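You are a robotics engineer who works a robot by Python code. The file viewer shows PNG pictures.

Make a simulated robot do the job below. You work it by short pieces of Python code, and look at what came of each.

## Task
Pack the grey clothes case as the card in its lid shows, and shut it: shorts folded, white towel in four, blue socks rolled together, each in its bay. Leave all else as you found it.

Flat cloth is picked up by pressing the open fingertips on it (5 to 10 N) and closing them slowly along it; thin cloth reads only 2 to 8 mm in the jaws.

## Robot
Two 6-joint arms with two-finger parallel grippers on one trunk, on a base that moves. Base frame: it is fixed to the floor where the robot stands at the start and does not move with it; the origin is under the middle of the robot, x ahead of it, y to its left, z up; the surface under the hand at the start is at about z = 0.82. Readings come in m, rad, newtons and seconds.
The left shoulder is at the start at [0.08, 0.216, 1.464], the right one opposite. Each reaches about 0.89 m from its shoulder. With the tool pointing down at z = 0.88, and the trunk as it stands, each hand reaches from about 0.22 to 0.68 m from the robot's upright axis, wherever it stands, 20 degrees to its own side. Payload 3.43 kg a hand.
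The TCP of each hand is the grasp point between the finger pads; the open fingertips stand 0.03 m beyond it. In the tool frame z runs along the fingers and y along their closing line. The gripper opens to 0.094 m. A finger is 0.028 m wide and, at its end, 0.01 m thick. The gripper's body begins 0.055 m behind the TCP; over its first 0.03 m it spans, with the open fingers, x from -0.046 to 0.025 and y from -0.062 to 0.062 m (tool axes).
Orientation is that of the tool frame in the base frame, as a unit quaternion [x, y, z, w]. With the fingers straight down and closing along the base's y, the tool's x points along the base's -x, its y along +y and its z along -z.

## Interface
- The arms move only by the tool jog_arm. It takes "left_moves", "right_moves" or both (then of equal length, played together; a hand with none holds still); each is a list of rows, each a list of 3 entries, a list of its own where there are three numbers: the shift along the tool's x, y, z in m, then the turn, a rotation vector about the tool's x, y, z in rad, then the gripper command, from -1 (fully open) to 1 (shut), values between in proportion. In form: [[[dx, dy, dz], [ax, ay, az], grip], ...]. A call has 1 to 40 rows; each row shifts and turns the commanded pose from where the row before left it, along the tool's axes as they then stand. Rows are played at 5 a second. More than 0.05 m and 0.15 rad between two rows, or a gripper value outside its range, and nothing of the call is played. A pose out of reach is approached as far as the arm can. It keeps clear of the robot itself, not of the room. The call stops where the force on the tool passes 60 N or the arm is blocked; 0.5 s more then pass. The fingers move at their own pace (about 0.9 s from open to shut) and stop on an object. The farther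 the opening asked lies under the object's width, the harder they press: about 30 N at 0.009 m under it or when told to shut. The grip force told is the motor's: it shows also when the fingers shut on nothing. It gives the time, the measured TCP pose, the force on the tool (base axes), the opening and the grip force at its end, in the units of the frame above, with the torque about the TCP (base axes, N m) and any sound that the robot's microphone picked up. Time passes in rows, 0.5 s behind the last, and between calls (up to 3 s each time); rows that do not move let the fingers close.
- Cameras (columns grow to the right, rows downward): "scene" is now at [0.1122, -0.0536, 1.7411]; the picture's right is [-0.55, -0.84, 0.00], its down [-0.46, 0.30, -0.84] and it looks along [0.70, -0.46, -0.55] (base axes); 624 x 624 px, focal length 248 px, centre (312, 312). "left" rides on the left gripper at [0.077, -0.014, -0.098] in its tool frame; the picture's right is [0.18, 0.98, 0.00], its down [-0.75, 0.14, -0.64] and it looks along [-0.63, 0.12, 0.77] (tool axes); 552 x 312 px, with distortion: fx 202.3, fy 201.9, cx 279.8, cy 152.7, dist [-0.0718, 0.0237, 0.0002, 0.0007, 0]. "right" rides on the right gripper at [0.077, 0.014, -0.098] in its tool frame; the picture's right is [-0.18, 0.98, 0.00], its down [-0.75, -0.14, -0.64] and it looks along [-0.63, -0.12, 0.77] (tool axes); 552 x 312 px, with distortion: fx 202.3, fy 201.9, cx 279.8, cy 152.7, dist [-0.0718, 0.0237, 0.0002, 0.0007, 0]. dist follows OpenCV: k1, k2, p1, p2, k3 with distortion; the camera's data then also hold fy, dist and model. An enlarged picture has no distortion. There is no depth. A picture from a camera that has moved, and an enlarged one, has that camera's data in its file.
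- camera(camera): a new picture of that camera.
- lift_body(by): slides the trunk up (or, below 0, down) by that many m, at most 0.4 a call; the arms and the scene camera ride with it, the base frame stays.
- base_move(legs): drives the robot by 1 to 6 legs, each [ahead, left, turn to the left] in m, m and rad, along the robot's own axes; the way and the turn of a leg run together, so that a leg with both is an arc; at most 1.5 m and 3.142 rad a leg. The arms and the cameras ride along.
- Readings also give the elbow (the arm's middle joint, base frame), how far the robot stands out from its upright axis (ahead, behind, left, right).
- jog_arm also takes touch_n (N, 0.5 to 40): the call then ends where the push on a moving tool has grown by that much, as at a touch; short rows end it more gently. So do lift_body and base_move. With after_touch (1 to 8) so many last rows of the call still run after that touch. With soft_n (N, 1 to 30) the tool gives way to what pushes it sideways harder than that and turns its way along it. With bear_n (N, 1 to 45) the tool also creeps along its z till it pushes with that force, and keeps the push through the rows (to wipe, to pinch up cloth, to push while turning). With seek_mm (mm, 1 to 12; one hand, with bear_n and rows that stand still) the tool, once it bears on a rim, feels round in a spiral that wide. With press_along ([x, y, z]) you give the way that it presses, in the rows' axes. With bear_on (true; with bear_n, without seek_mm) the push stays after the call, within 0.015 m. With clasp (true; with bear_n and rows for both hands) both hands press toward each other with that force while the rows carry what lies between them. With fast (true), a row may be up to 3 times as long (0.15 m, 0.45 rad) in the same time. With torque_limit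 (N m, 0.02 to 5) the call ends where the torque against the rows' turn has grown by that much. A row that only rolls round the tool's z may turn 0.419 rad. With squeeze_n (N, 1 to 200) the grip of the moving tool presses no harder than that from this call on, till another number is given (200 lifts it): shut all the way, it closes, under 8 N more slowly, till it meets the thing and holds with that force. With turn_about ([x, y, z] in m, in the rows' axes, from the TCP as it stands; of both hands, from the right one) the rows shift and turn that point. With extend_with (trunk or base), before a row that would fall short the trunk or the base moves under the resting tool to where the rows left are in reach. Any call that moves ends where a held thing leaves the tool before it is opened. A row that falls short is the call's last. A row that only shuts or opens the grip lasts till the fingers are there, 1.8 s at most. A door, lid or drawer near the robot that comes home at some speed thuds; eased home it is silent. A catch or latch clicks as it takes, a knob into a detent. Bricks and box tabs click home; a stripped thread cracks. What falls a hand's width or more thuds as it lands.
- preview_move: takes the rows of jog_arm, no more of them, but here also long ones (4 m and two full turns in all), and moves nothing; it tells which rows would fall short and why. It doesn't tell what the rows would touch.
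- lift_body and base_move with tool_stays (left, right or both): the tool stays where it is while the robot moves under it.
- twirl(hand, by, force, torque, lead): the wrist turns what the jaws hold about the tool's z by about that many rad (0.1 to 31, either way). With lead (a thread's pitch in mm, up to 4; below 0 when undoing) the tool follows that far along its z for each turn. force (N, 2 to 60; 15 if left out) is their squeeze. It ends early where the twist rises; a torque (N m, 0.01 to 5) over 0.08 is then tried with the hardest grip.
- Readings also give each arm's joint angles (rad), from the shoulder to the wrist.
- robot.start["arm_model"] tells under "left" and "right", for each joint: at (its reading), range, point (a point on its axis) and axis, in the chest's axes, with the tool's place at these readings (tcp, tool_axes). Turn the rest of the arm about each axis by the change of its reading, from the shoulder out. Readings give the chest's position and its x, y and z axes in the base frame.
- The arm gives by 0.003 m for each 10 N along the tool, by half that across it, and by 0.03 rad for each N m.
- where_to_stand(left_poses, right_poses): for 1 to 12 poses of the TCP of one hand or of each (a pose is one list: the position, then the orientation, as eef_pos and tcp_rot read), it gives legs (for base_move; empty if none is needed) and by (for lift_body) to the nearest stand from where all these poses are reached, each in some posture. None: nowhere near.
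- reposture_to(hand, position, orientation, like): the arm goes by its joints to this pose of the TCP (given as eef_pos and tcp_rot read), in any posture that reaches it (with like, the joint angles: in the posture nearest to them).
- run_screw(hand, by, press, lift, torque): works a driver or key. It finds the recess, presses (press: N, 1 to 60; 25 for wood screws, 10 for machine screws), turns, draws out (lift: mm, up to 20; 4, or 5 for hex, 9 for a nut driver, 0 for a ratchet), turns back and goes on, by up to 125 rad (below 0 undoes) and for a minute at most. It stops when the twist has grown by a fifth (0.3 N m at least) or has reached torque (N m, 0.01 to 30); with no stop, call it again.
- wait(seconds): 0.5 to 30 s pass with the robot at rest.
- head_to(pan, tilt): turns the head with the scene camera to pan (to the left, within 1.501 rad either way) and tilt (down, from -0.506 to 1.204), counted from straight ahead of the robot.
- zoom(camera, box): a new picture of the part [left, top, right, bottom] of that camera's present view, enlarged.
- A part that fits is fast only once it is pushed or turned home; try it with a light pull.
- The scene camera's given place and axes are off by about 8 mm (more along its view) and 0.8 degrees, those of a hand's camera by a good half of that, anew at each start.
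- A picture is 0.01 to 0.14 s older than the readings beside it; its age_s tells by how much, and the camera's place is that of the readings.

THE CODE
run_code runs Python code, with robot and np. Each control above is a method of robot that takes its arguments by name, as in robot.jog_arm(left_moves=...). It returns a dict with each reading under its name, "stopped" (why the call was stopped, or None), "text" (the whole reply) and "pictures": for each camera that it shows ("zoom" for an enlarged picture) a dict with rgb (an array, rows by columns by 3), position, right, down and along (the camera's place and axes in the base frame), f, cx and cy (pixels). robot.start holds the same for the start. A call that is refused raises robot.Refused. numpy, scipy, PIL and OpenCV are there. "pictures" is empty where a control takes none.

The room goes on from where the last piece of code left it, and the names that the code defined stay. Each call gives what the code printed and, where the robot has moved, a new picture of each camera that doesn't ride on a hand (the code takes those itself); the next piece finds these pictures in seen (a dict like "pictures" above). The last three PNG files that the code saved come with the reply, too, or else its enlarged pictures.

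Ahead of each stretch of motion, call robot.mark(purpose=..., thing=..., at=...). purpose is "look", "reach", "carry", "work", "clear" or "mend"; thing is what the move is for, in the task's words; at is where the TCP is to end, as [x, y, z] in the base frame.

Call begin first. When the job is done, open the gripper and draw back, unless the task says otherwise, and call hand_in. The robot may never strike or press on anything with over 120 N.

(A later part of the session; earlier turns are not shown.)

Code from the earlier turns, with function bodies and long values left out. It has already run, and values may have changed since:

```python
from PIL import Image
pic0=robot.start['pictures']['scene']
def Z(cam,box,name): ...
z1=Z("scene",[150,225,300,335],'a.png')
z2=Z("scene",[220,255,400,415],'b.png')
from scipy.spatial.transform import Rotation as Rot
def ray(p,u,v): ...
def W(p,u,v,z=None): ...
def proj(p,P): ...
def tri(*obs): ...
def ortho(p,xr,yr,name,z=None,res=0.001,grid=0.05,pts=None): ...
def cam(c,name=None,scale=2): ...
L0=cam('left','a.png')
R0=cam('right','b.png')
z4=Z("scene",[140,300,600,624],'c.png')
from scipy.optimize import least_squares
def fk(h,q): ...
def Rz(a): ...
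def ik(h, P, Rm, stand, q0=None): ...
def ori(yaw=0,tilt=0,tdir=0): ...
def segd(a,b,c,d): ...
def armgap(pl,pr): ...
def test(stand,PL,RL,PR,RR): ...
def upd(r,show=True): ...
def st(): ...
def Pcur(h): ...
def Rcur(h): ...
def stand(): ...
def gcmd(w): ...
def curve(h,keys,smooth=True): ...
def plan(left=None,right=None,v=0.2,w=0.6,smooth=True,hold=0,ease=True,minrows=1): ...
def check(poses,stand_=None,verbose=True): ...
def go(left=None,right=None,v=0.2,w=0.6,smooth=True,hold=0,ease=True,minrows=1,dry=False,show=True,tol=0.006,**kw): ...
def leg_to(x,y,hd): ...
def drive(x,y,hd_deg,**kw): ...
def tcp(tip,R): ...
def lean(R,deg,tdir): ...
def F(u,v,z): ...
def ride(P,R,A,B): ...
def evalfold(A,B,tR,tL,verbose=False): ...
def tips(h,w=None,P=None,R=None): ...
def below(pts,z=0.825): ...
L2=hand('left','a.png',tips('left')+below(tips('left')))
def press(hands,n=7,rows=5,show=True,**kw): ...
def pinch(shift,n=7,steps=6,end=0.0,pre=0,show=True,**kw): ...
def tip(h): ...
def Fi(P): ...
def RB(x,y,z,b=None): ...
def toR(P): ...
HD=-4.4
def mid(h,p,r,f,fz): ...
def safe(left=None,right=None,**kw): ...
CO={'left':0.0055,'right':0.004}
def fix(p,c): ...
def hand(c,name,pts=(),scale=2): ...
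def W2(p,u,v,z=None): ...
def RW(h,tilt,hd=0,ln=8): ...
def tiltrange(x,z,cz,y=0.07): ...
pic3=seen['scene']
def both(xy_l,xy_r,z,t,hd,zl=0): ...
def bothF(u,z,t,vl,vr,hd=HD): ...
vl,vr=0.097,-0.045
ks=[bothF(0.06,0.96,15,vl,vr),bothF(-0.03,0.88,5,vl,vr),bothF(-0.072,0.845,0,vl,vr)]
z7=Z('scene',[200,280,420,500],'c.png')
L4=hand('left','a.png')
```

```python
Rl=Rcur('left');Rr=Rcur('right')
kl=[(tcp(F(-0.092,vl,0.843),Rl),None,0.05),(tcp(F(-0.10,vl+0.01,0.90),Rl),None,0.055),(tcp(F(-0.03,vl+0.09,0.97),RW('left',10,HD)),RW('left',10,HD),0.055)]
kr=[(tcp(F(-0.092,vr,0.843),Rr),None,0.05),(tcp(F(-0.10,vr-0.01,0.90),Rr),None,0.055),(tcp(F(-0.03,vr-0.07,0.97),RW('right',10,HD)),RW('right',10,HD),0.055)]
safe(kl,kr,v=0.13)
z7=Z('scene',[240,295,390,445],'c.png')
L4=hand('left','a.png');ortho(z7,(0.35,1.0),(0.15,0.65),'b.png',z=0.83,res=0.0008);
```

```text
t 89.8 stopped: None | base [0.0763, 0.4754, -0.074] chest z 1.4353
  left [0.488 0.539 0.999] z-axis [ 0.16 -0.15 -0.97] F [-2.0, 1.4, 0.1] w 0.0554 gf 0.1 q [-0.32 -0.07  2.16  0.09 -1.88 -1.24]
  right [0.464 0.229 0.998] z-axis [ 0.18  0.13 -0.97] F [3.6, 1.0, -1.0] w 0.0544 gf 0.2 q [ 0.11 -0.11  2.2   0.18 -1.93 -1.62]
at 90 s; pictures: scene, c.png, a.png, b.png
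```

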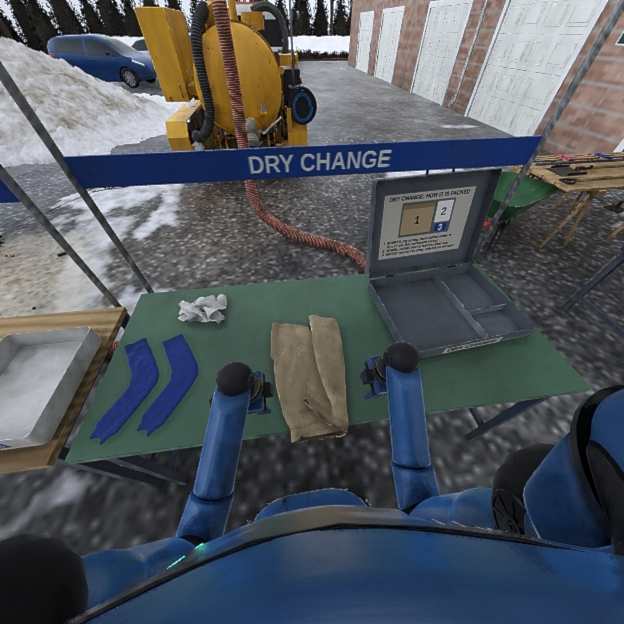

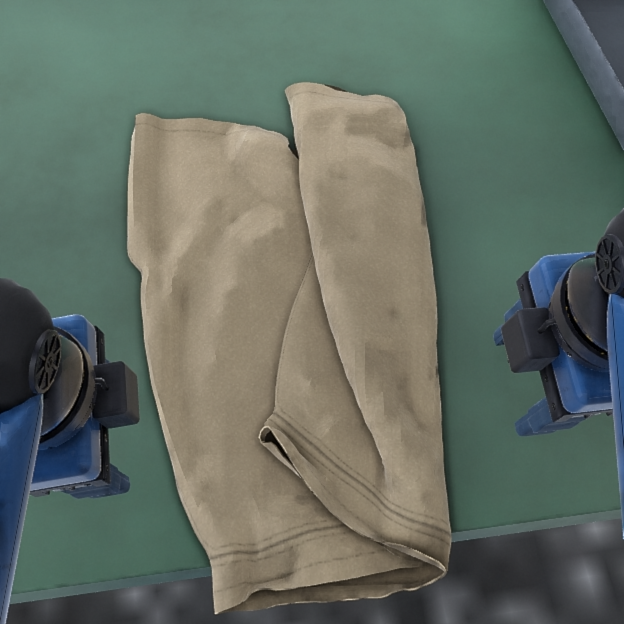

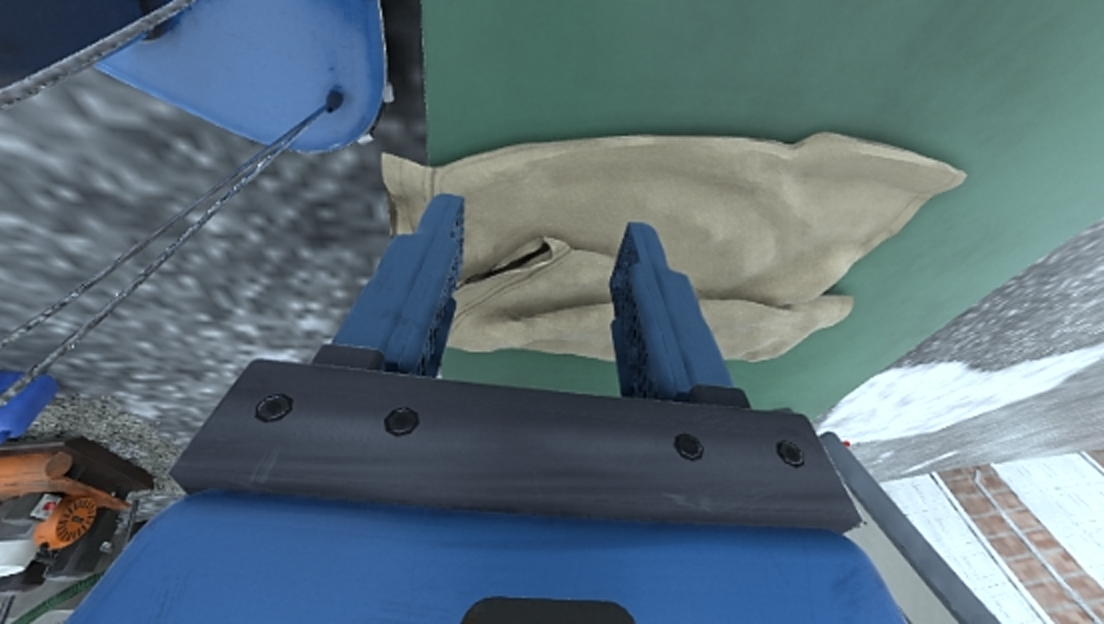

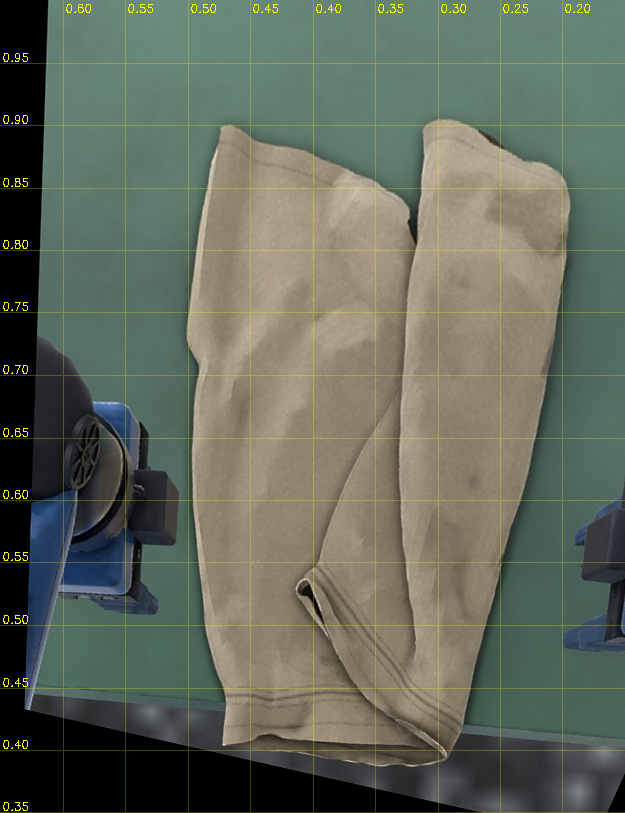

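```python
zL=fix(Z('left',[200,90,330,185],'a.png'),'left');zS=Z('scene',[290,385,355,450],'b.png');R4=hand('right','c.png')
```

```text
at 90 s; pictures: a.png, b.png, c.png
```

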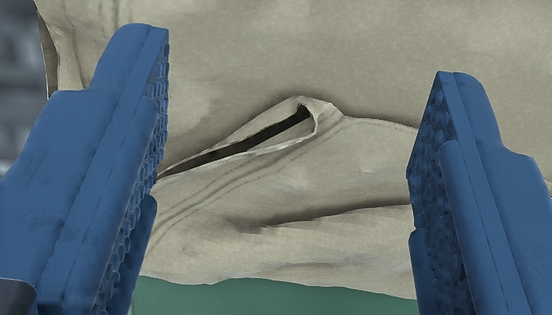

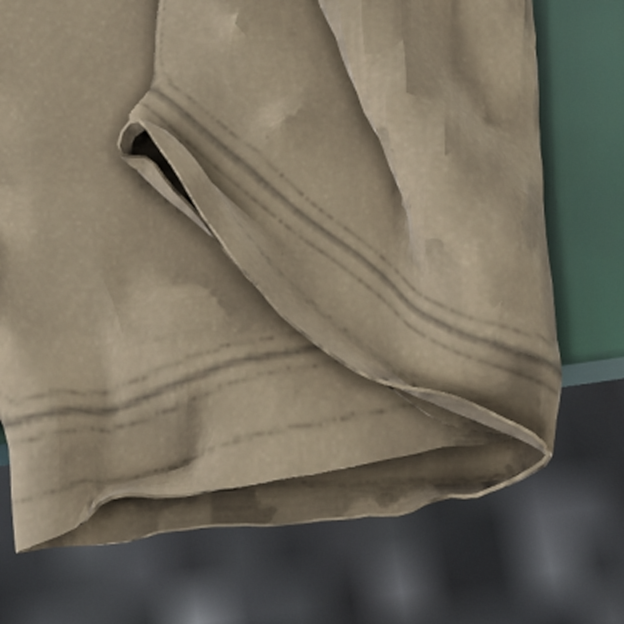

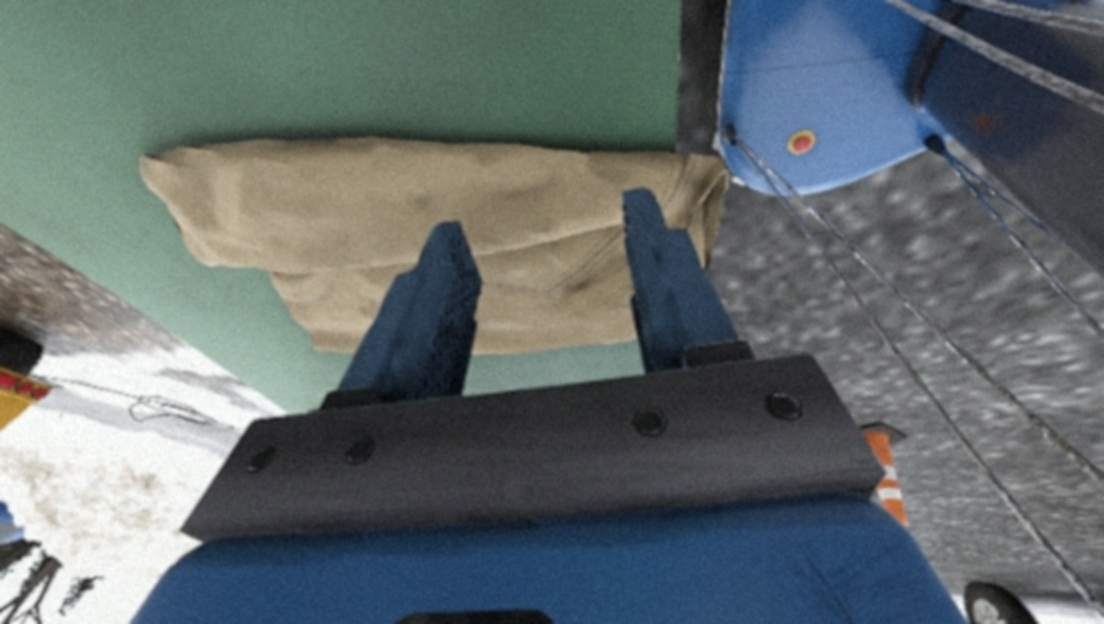

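```python
print('corner top',tri((zL,302,99),(zS,120,140)))
print('band base',tri((zL,343,115),(zS,157,84)))
print('band top 2',tri((zL,160,179),(zS,215,236)))
print('L only',W(zL,302,99,0.85),W(zL,160,179,0.855),W(zL,343,115,0.826))
print('lower corner',tri((L4,383/2,153/2),(zS,17,552)),W2(L4,383,153,0.822), 'hem', tri((L4,966/2,176/2),(z7,137,114)),W2(L4,966,176,0.825))
```

```text
corner top (array([0.527, 0.414, 0.825]), [0.0057122599663534425, 0.005712259966353377])
band base (array([0.551, 0.394, 0.814]), [0.003829890548451203, 0.0038298905484511247])
band top 2 (array([0.463, 0.395, 0.867]), [0.014234850228827709, 0.014234850228827709])
L only [0.517 0.438 0.85 ] [0.45  0.393 0.855] [0.544 0.407 0.826]
lower corner (array([0.407, 0.476, 0.803]), [0.005334504525965056, 0.0053345045259649785]) [0.408 0.49  0.822] hem (array([0.922, 0.476, 0.809]), [0.0045773461680184094, 0.004577346168018333]) [0.901 0.487 0.825]
at 90 s; pictures: none, as the robot has not moved
```

```python
def adj(p,x):
    p=dict(p);M=np.array([p['right'],p['down'],p['along']]).T
    p['position']=np.array(p['position'])+M@x[:3];M=M@Rot.from_rotvec(x[3:6]).as_matrix()
    p['right'],p['down'],p['along']=M.T;return p
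def unfix(p,c):
    p=dict(p);p['position']=np.array(p['position'])-CO[c]*np.array(p['right']);return p
# automatic matches on the table plane between views would be noisy; use picked points
L4u=unfix(L4,'left');R4u=unfix(R4,'right');z7now=z7
pts={
 'HRO':(0.822,[('l',L0,259,27),('r',R0,501,112),('s',z2,486,541),('l',L2,250.5,46)]),
 'HRI':(0.823,[('l',L0,452,87),('s',z2,260,419)]),
 'HLI':(0.823,[('l',L0,487.5,99),('s',z2,214,391)]),
 'crotch':(0.823,[('l',L0,396,176),('s',z2,315,297),('l',L2,429,194.5)]),
 'tabFR':(0.82,[('r',R0,62,94.5),('s',z4,609,546),('s',pic0,405,445)]),
 'tabBL':(0.82,[('s',z1,394,120),('s',z4,142,95),('s',pic3,126,324)]),
 'wcorner':(None,[('l',L4u,191.5,76.5),('s',zS,17,552)]),
 'hem':(None,[('l',L4u,483,88),('s',z7now,137,114)]),
 'band':(None,[('l',unfix(zL,'left'),343,115),('s',zS,157,84)]),
}
names=list(pts)
X0=np.array([W(*pts[n][1][0][1:],0.822) for n in names])
def toolobs(c,p,w,obs):
    # fingertip corners in tool frame, seen at fixed pixels
    return
TC={'l':(np.array([0.077,-0.014,-0.098]),L0,np.array(robot.start['left_eef_pos']),Rot.from_quat(robot.start['left_tcp_rot']).as_matrix()),
    'r':(None,R0,np.array(robot.start['right_eef_pos']),Rot.from_quat(robot.start['right_tcp_rot']).as_matrix())}
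def resid(v):
    off={'s':v[:6],'l':v[6:12],'r':v[12:18]};X=v[18:].reshape(-1,3);r=[]
    for n,x in zip(names,X):
        z,obs=pts[n]
        r.append((x[2]-(0.825 if z is None else z))/(0.006 if z is None else 0.0015))
        for c,p,u,vv in obs:
            q=adj(p,off[c]);sig=max(0.8,0.0015*p['f']/np.linalg.norm(x-q['position']))
            r+=list((proj(q,x)-[u,vv])/sig)
    # mid-point between the two fingertips' near corners / far corners (open hands at the start)
    for c,near,far in (('l',((407+681)/4,(189+232)/4),((408+657)/4,(258+291)/4)),('r',((406+683)/4,(231+182)/4),((433+683)/4,(286+250)/4))):
        _,p,P,R=TC[c];q=adj(p,off[c])
        for sx,uv in((1,near),(-1,far)):
            m=np.mean([proj(q,P+R@[sx*0.0125,s*0.048,0.03]) for s in(-1,1)],0)
            r+=list((m-uv)/[1.0,2.0])
    r+=list(v[:3]/0.006)+list(v[3:6]/0.01)
    for o in(6,12): r+=list(v[o:o+3]/0.0035)+list(v[o+3:o+6]/0.006)
    return np.array(r)
sol=least_squares(resid,np.r_[np.zeros(18),X0.ravel()])
print(sol.x[:18].reshape(3,6)*1000,np.sqrt(np.mean(sol.fun**2)),np.abs(sol.fun).max());print(sol.x[18:].reshape(-1,3))
```

```text
[[-2.785 10.44  -4.962  6.475 -6.963 -0.814]
 [ 5.734 -0.946  0.515 -8.012  0.005  3.702]
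 [ 3.634  1.207  6.703 -5.656  4.575 -0.76 ]] 0.6929598188518393 2.342982922621343
[[ 0.492  0.038  0.822]
 [ 0.513  0.32   0.823]
 [ 0.519  0.387  0.824]
 [ 0.701  0.341  0.822]
 [ 0.342 -0.612  0.82 ]
 [ 1.235  1.101  0.82 ]
 [ 0.405  0.482  0.811]
 [ 0.902  0.484  0.826]
 [ 0.546  0.404  0.827]]
at 90 s; pictures: none, as the robot has not moved
```

```python
OFF={'scene':sol.x[:6].copy(),'left':sol.x[6:12].copy(),'right':sol.x[12:18].copy()}
def fix(p,c): return adj(p,OFF[c])
def Z(c,box,name=None):
    p=fix(robot.zoom(camera=c,box=box)['pictures']['zoom'],c)
    if name: Image.fromarray(p['rgb']).save(name)
    return p
def box_of(c,pts,m=15,sq=True):
    p=fix(robot.camera(camera=c)['pictures'][c],c);uv=proj(p,np.array(pts));a=uv.min(0)-m;b_=uv.max(0)+m
    H,Wd=p['rgb'].shape[:2]
    if sq:
        cc=(a+b_)/2;s=min((b_-a).max()/2,H/2);cc=np.clip(cc,[s,s],[Wd-s,H-s]);a=cc-s;b_=cc+s
    return [int(max(0,a[0])),int(max(0,a[1])),int(min(Wd,b_[0])),int(min(H,b_[1]))]
def top(xr,yr,name='o.png',z=0.825,res=0.0008,raw=None,pts=None):
    bx=box_of('scene',[[x,y,z] for x in xr for y in yr],3);p=Z('scene',bx,raw)
    ortho(p,xr,yr,name,z=z,res=res,pts=pts);return p
zL=Z('left',[200,90,330,185]);zS=Z('scene',[290,385,355,450])
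print('corner top',tri((zL,302,99),(zS,120,140)))
print('band base',tri((zL,343,115),(zS,157,84)))
print('mouth',tri((zL,301,106),(zS,134,140)))
for z in(0.835,0.845,0.855): print(z,W(zS,215,236,z),W(zL,160,179,z),W(zS,180,170,z),W(zL,250,148,z))
print('base line',W(zS,210,130,0.826),W(zS,300,200,0.826))
Image.new('RGB',(8,8)).save('x.png')
```

```text
corner top (array([0.522, 0.423, 0.836]), [0.002175955895149904, 0.0021759558951497033])
band base (array([0.545, 0.405, 0.827]), [0.0007594680813429878, 0.0007594680813431589])
mouth (array([0.522, 0.418, 0.835]), [0.0018103190054277413, 0.001810319005427487])
0.835 [0.484 0.396 0.835] [0.448 0.37  0.835] [0.51  0.403 0.835] [0.496 0.391 0.835]
0.845 [0.48  0.397 0.845] [0.449 0.381 0.845] [0.506 0.404 0.845] [0.495 0.401 0.845]
0.855 [0.477 0.398 0.855] [0.45  0.391 0.855] [0.502 0.405 0.855] [0.494 0.41  0.855]
base line [0.525 0.389 0.826] [0.493 0.363 0.826]
at 90 s; pictures: x.png
```

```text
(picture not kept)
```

```python
robot.mark(purpose="mend",thing="shorts",at=[0.511,0.397,0.858])
Rg=ori(-150)
safe([(tcp([0.51,0.41,0.90],Rg),Rg,0.055),(tcp([0.511,0.398,0.86],Rg),Rg,0.055)],v=0.15,w=0.7)
L5=hand('left','a.png',below(tips('left'),0.828))
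```

```text
t 92.4 stopped: None | base [0.0763, 0.4754, -0.074] chest z 1.4353
  left [0.51  0.398 0.889] z-axis [ 0.  0. -1.] F [-0.1, 0.7, 2.1] w 0.0554 gf 0.2 q [-0.63  0.25  1.44 -0.   -1.69 -1.91]
  right [0.464 0.229 0.998] z-axis [ 0.18  0.13 -0.97] F [2.7, -0.1, -0.6] w 0.0544 gf 0.0 q [ 0.11 -0.11  2.2   0.18 -1.93 -1.62]
at 92 s; pictures: scene, a.png
```

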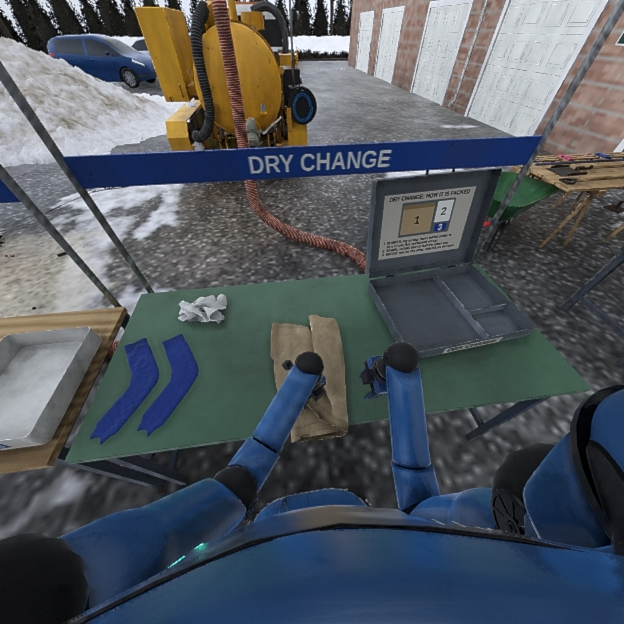

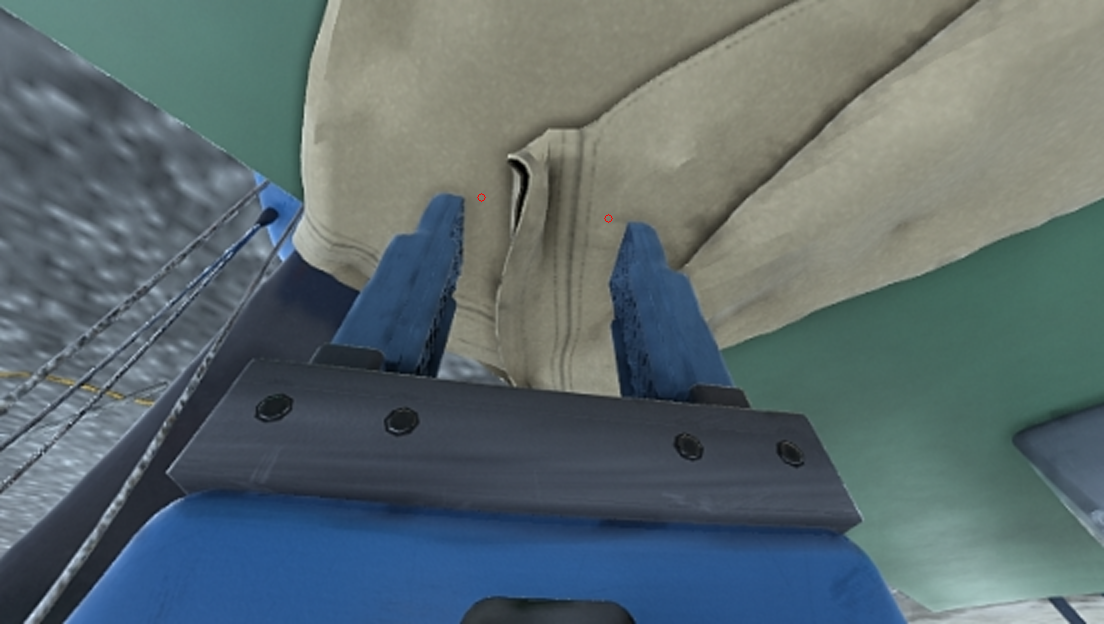

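```python
P=np.array([0.515,0.400,0.859]);ty=Rg[:,1]
safe([(P,Rg,0.055)],v=0.08,show=False)
safe([(P+ty*0.014,Rg,0.0)],v=0.04,ease=False,minrows=5,hold=3)
L5=hand('left','a.png')
```

```text
t 95.3 stopped: None | base [0.0763, 0.4754, -0.074] chest z 1.4353
  left [0.522 0.388 0.86 ] z-axis [-0.01 -0.   -1.  ] F [-0.5, 0.6, 1.7] w 0.0038 gf 6.1 q [-0.63  0.3   1.28  0.01 -1.58 -1.92]
  right [0.464 0.229 0.998] z-axis [ 0.18  0.13 -0.97] F [2.8, -0.1, -0.6] w 0.0544 gf 0.1 q [ 0.11 -0.11  2.2   0.18 -1.93 -1.62]
at 95 s; pictures: scene, a.png
```

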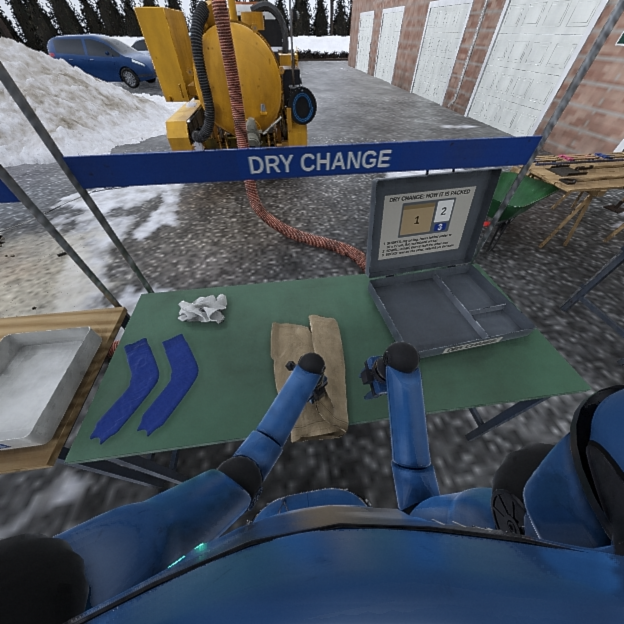

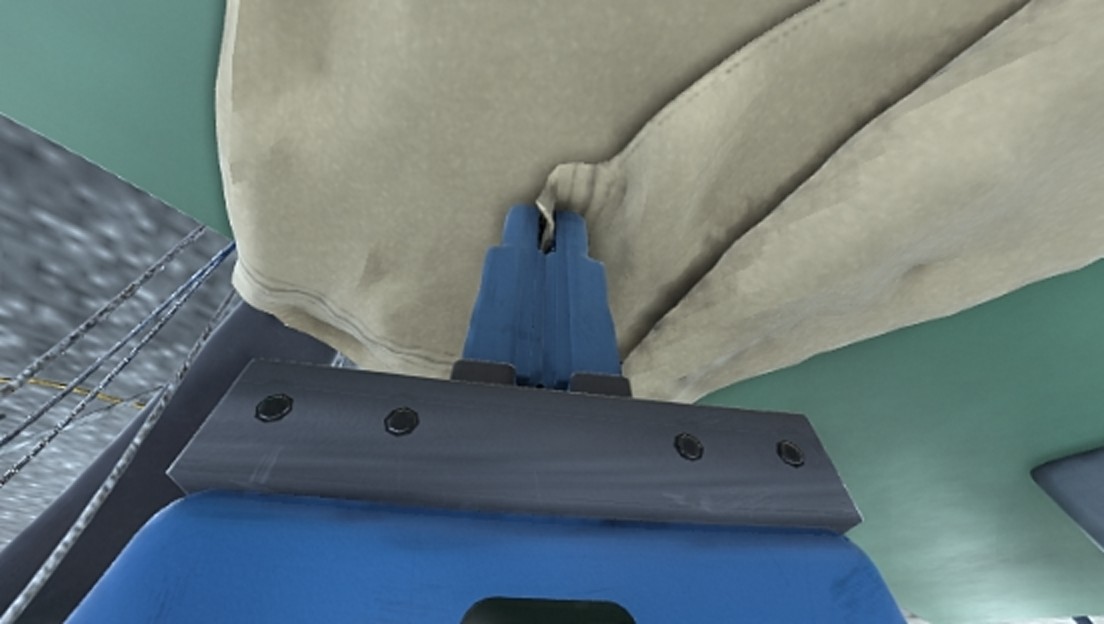

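```python
R1_=ori(-125);R2_=ori(-96)
safe([(tcp([0.505,0.405,0.865],ori(-143)),ori(-143),None),(tcp([0.465,0.44,0.87],R1_),R1_,None),(tcp([0.422,0.458,0.843],R2_),R2_,None)],v=0.08,w=0.5)
L5=hand('left','a.png');z7=top((0.35,1.0),(0.15,0.65),'b.png',0.83)
```

```text
t 98.2 stopped: None | base [0.0763, 0.4754, -0.074] chest z 1.4353
  left [0.422 0.458 0.873] z-axis [ 0.  0. -1.] F [0.0, 0.3, 1.7] w 0.0038 gf 5.4 q [-0.67 -0.05  1.76 -0.01 -1.71 -0.93]
  right [0.464 0.229 0.998] z-axis [ 0.18  0.13 -0.97] F [1.5, 0.9, -0.5] w 0.0544 gf 0.1 q [ 0.11 -0.11  2.2   0.18 -1.93 -1.62]
at 99 s; pictures: scene, a.png, b.png
```

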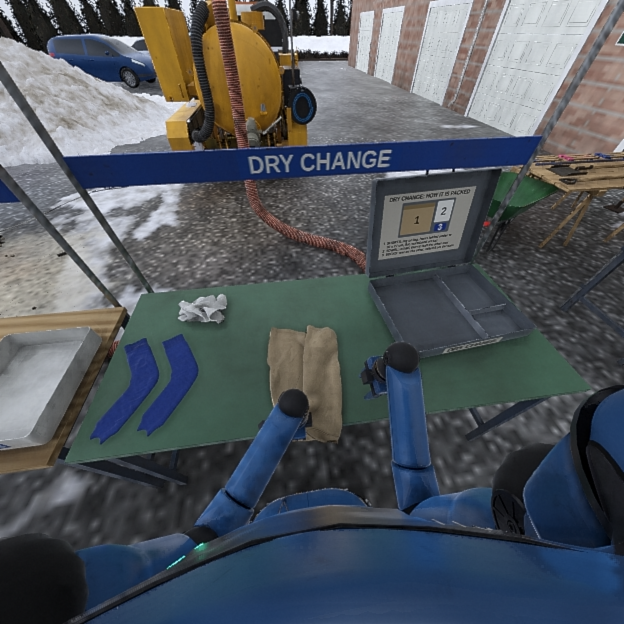

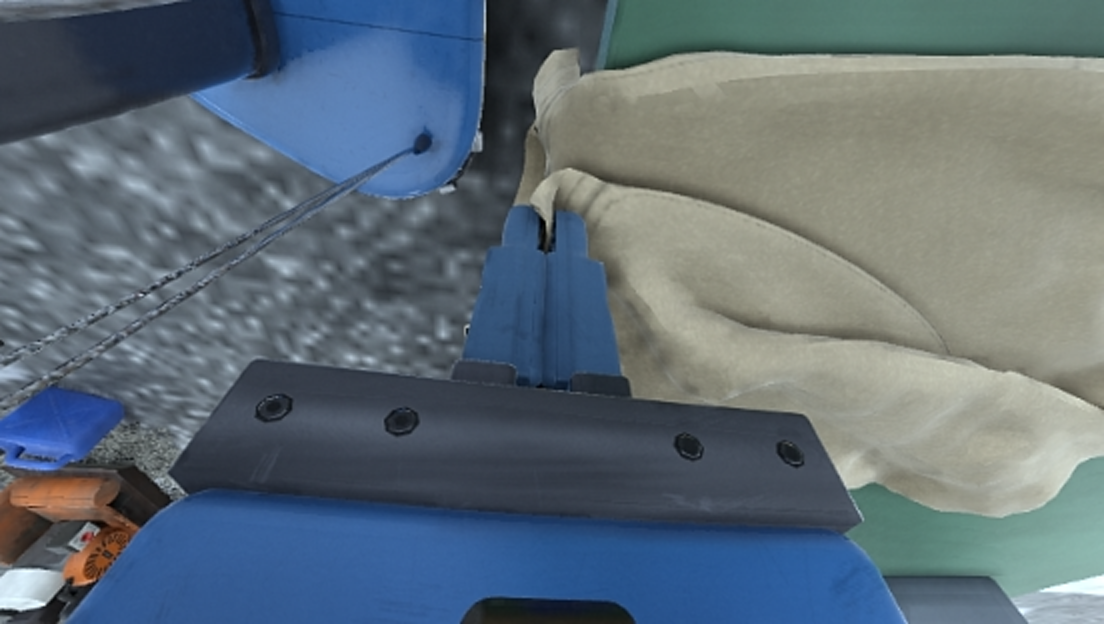

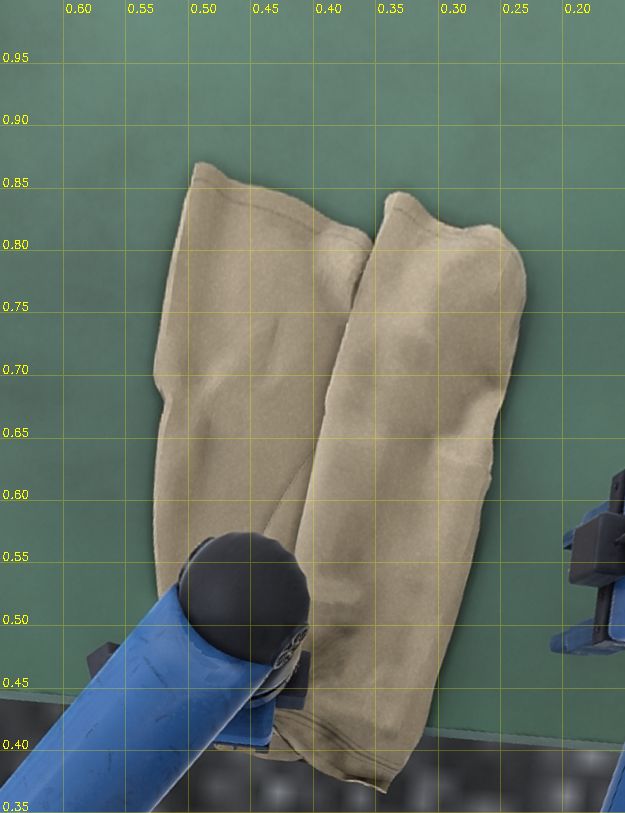

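```python
Rl=Rcur('left');p=tip('left')
RL_=ori(-4,10,-4);RR_=ori(-8,10,-8)
kl=[(tcp(p+[-0.008,0,0],Rl),None,0.04),(tcp(p+[-0.012,0.01,0.06],Rl),None,0.05),(tcp([0.46,0.62,0.93],ori(-50,5,-4)),ori(-50,5,-4),0.055),(tcp([0.465,0.65,0.92],RL_),RL_,0.055)]
kr=[(None,None,None),(tcp([0.46,0.25,0.965],ori(70,10,-4)),ori(70,10,-4),None),(tcp([0.46,0.36,0.94],ori(25,10,-8)),ori(25,10,-8),None),(tcp([0.46,0.45,0.895],RR_),RR_,0.05)]
safe(kl,kr,v=0.17,w=0.7)
R5=hand('right','a.png',below(tips('right'),0.83));L5=hand('left','b.png')
```

```text
t 103.0 stopped: None | base [0.0763, 0.4754, -0.074] chest z 1.4353
  left [0.459 0.65  0.949] z-axis [ 0.17 -0.01 -0.98] F [-3.0, 0.2, 0.6] w 0.0557 gf 0.1 q [-0.06 -0.26  2.18 -0.01 -1.75  0.06]
  right [0.455 0.451 0.924] z-axis [ 0.18 -0.03 -0.98] F [1.9, 1.0, -0.4] w 0.0515 gf 0.1 q [-0.7  -0.03  1.88 -0.13 -1.72  0.74]
at 103 s; pictures: scene, a.png, b.png
```

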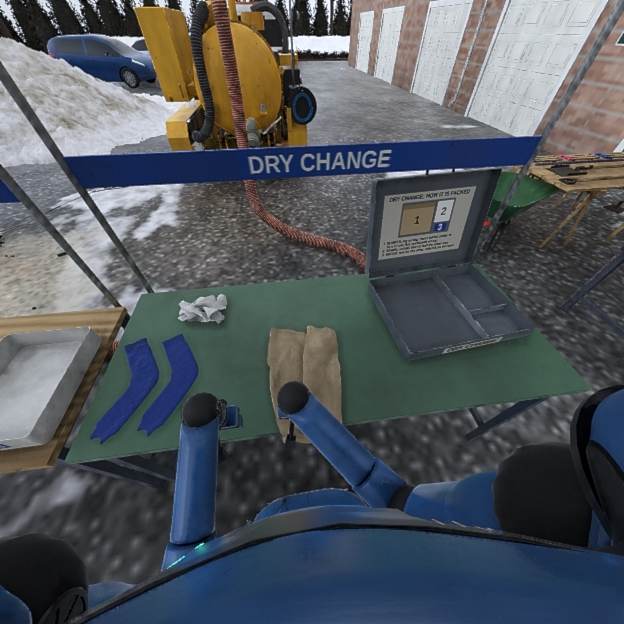

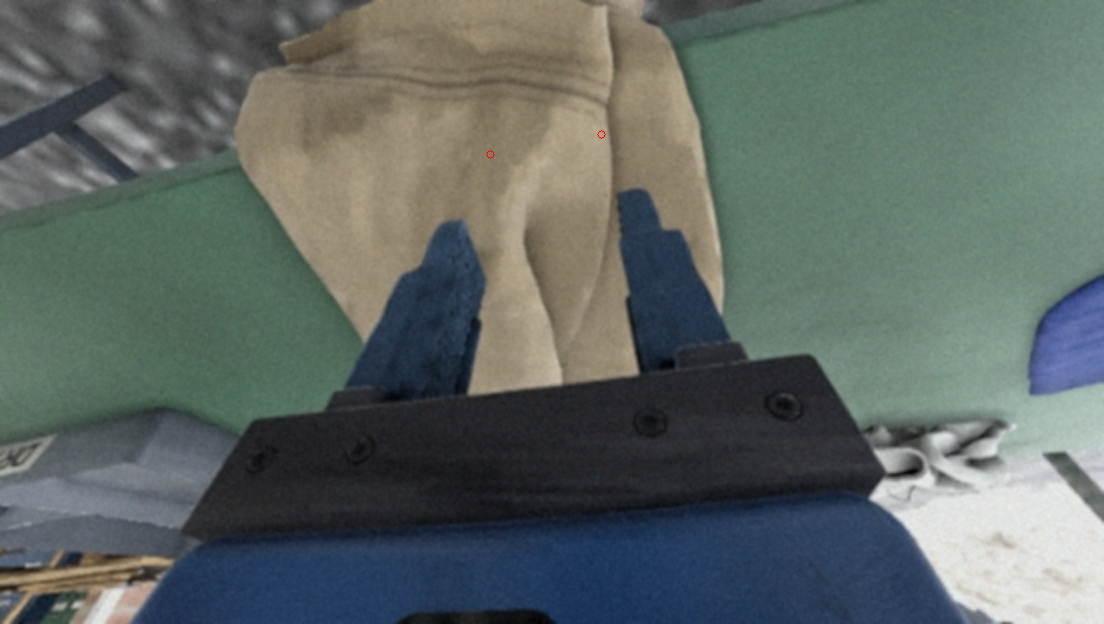

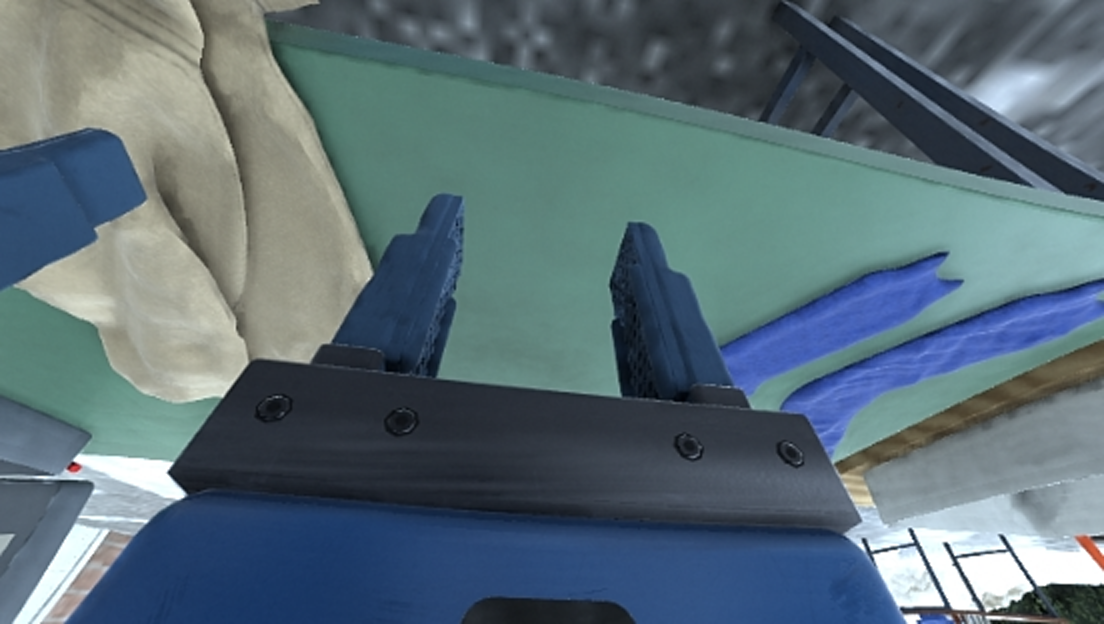

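```python
e=W2(R5,609,110,0.832);print('upper edge',e,'lower edge',W2(R5,690,90,0.824),W2(L5,290,80,0.824),'table edge',W2(R5,690,42,0.82))
P=np.array([0.447,e[1]-0.016,0.829]);ty=RR_[:,1]
safe(None,[(tcp(P+[0,0,0.02],RR_),RR_,0.05),(tcp(P,RR_),RR_,0.05)],v=0.09,show=False)
safe(None,[(tcp(P-ty*0.012,RR_),RR_,0.0)],v=0.04,ease=False,minrows=5,hold=3)
R5=hand('right','a.png');L5=hand('left','b.png')
```

```text
upper edge [0.453 0.481 0.832] lower edge [0.46  0.517 0.824] [0.458 0.516 0.824] table edge [0.442 0.519 0.82 ]
t 106.3 stopped: None | base [0.0763, 0.4755, -0.074] chest z 1.4353
  left [0.459 0.651 0.949] z-axis [ 0.17 -0.01 -0.98] F [-3.0, 0.2, 0.5] w 0.0557 gf 0.1 q [-0.06 -0.26  2.18 -0.01 -1.75  0.06]
  right [0.441 0.454 0.859] z-axis [ 0.17 -0.02 -0.98] F [1.9, 0.6, 0.4] w 0.0038 gf 29.9 q [-0.73 -0.06  1.72 -0.12 -1.53  0.79]
at 107 s; pictures: scene, a.png, b.png
```

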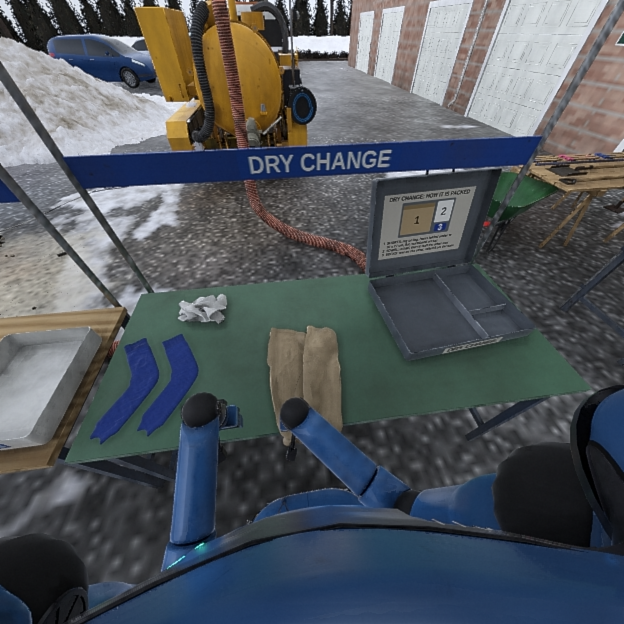

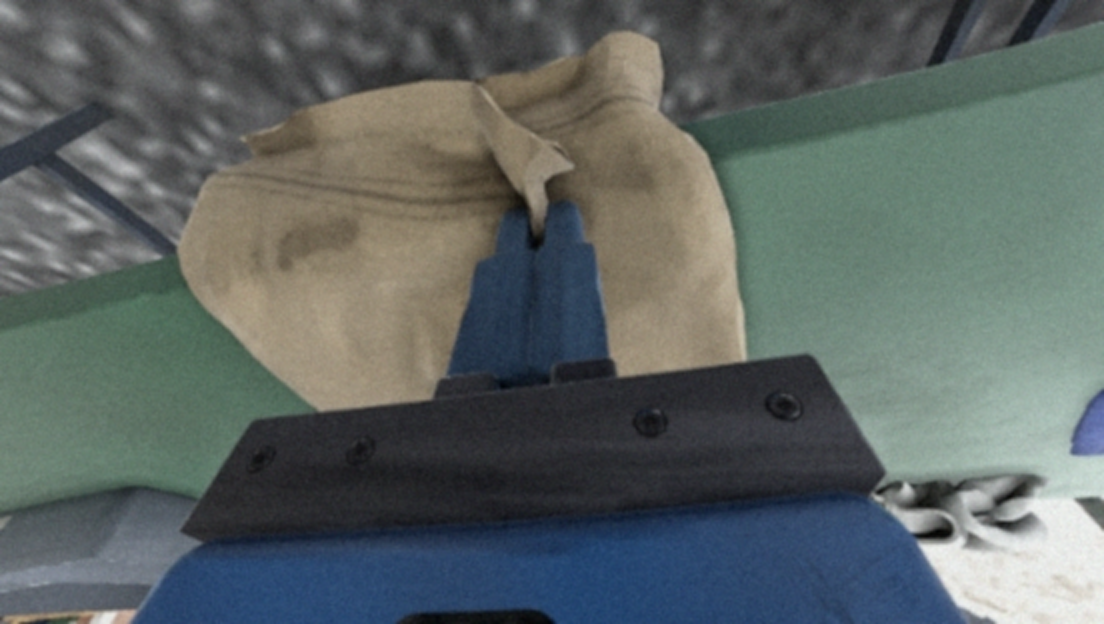

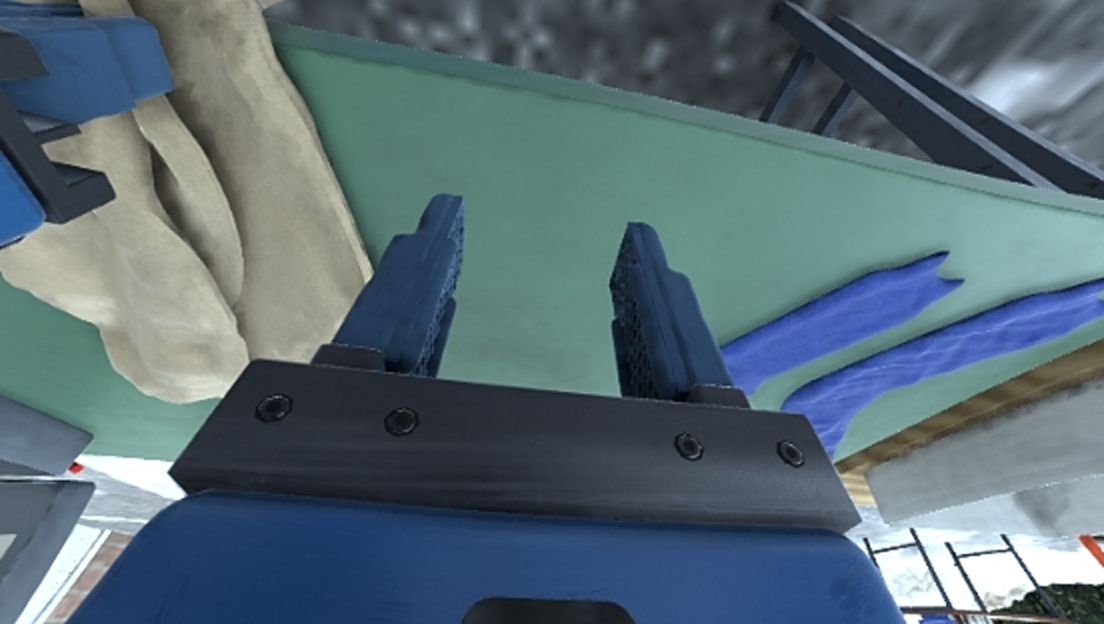

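```python
RR2=ori(-4,15,-4)
kr=[(tcp([0.445,0.42,0.90],RR2),RR2,None),(tcp([0.44,0.33,0.95],RR2),RR2,None),(tcp([0.44,0.25,0.93],RR2),RR2,None)]
RL_=ori(4,10,4)
kl=[(None,None,None),(tcp([0.46,0.58,0.90],RL_),RL_,None),(tcp([0.458,0.50,0.865],RL_),RL_,0.05)]
safe(kl,kr,v=0.12)
L5=hand('left','a.png',below(tips('left'),0.824));z7=top((0.35,1.0),(0.1,0.65),'b.png',0.83)
```

```text
t 110.5 stopped: None | base [0.0763, 0.4754, -0.074] chest z 1.4353
  left [0.452 0.5   0.894] z-axis [ 0.17  0.01 -0.98] F [-0.9, -0.7, 2.2] w 0.0515 gf 0.0 q [-0.58 -0.13  1.89 -0.12 -1.64  0.72]
  right [0.433 0.25  0.959] z-axis [ 0.26 -0.01 -0.97] F [0.4, 1.0, -1.5] w 0.0038 gf 29.8 q [-0.06 -0.3   2.23 -0.01 -1.68  0.06]
at 111 s; pictures: scene, a.png, b.png
```

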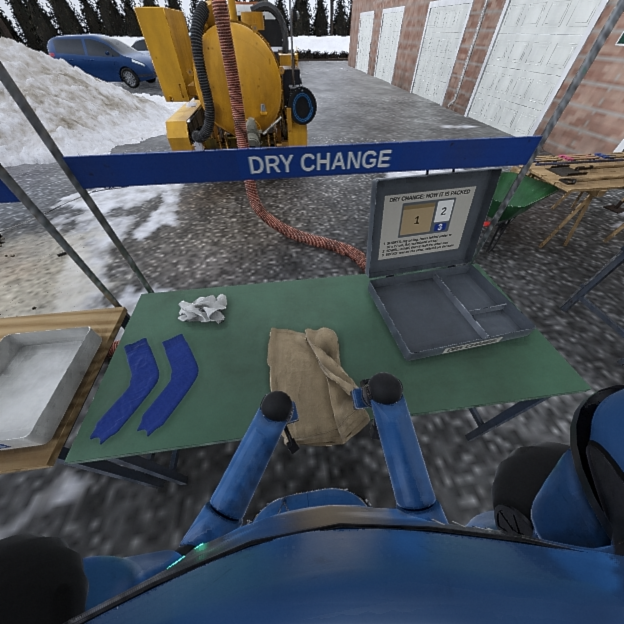

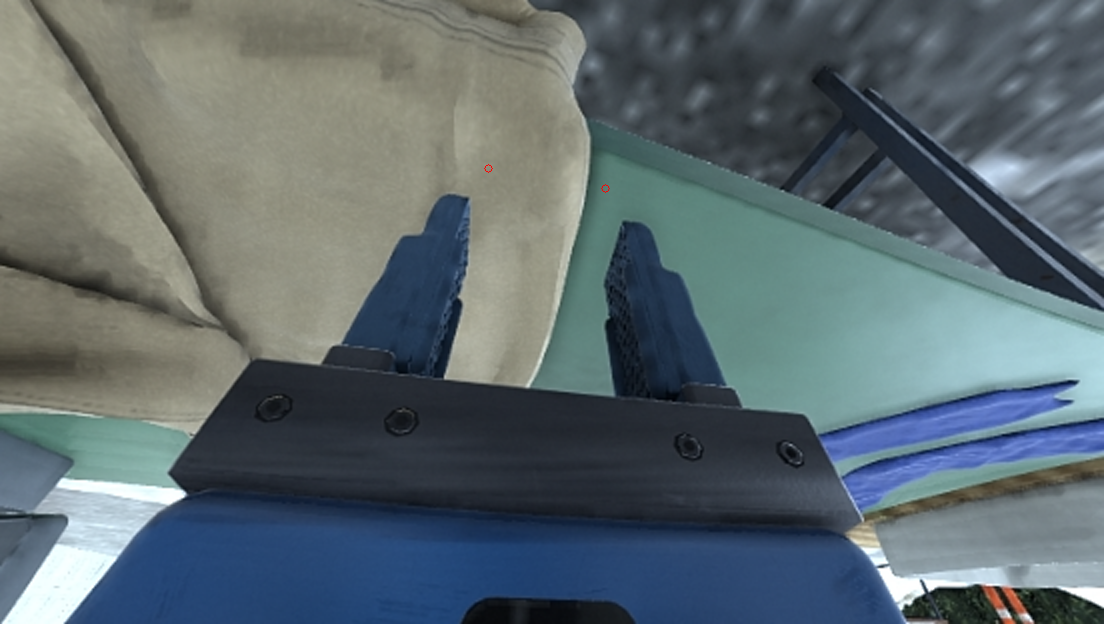

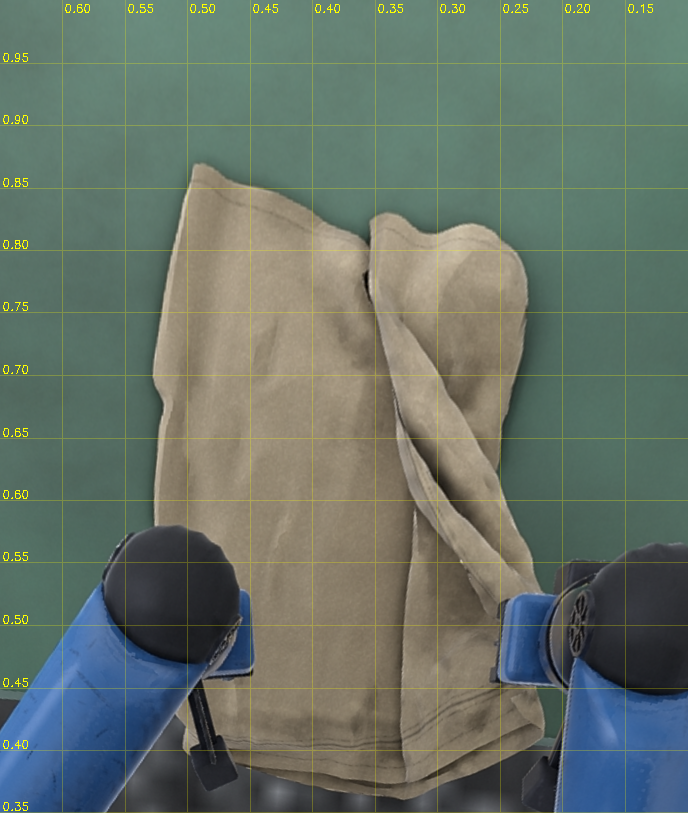

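```python
safe([(tcp([0.454,0.499,0.83],RL_),RL_,0.05)],v=0.09,show=False)
pinch({'left':-RL_[:,1]*0.014},n=6,pre=4,steps=5)
L5=hand('left','a.png')
```

```text
t 114.4 stopped: None | base [0.0763, 0.4754, -0.074] chest z 1.4352
  left [0.45  0.485 0.854] z-axis [ 0.17  0.01 -0.98] F [-1.1, 3.8, 4.8] w 0.0019 gf 30.0 q [-0.62 -0.11  1.75 -0.12 -1.52  0.76]
  right [0.433 0.25  0.959] z-axis [ 0.26 -0.01 -0.97] F [0.4, 0.9, -1.5] w 0.0038 gf 30.2 q [-0.06 -0.3   2.23 -0.01 -1.68  0.06]
at 115 s; pictures: scene, a.png
```

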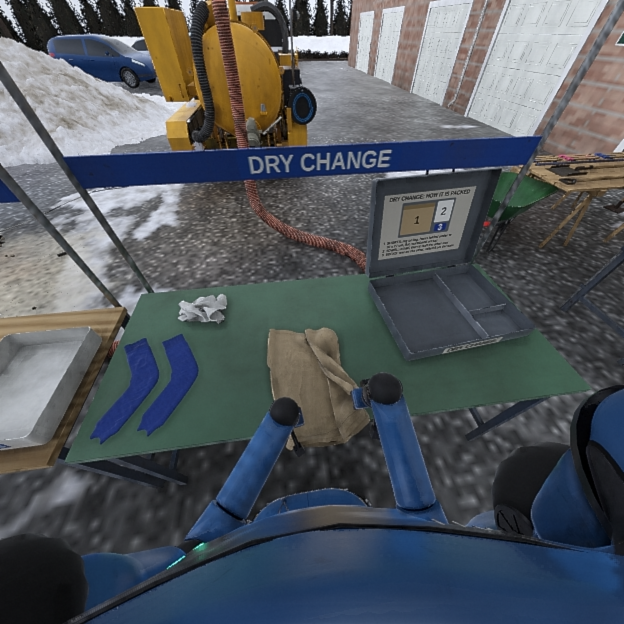

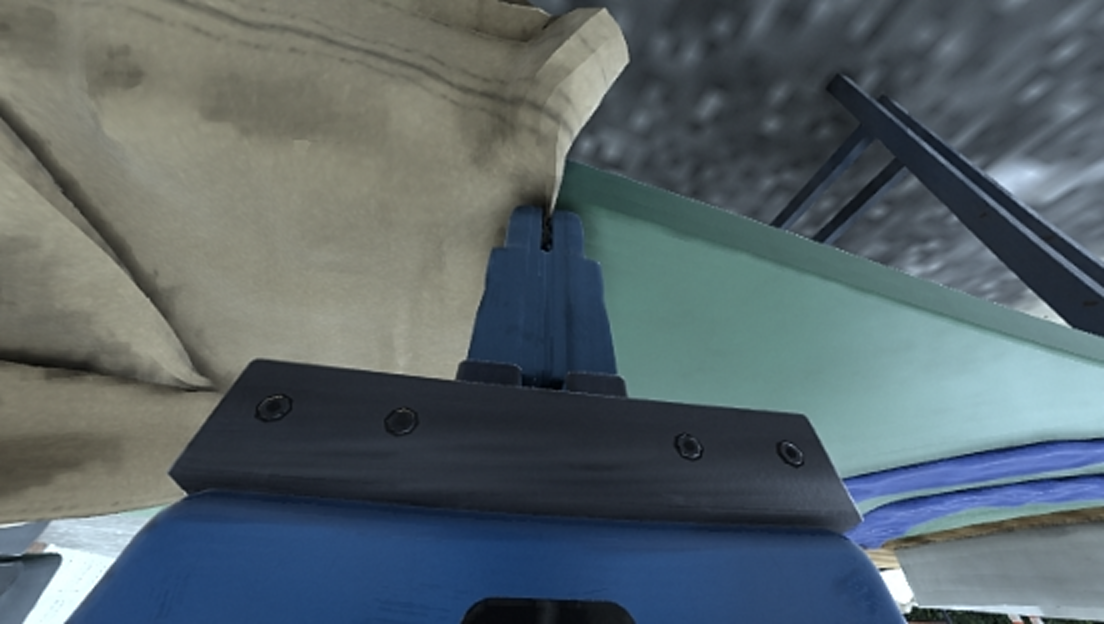

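```python
RL2=ori(-4,20,-4);RR2=ori(-4,20,-4)
safe([(tcp([0.455,0.50,0.88],RL2),RL2,None),(tcp([0.48,0.525,0.96],RL2),RL2,None)],[(None,None,None),(tcp([0.455,0.225,0.98],RR2),RR2,None)],v=0.1)
L5=hand('left','a.png');R5=hand('right','b.png')
```

```text
t 117.2 stopped: None | base [0.0763, 0.4754, -0.074] chest z 1.4352
  left [0.47  0.526 0.987] z-axis [ 0.34 -0.03 -0.94] F [-2.0, -1.6, -1.1] w 0.0019 gf 30.1 q [-0.52 -0.17  2.2  -0.17 -1.73  0.47]
  right [0.445 0.226 1.008] z-axis [ 0.34 -0.03 -0.94] F [1.5, 1.6, -2.2] w 0.0038 gf 29.9 q [ 0.02 -0.26  2.35  0.   -1.74 -0.03]
at 118 s; pictures: scene, a.png, b.png
```

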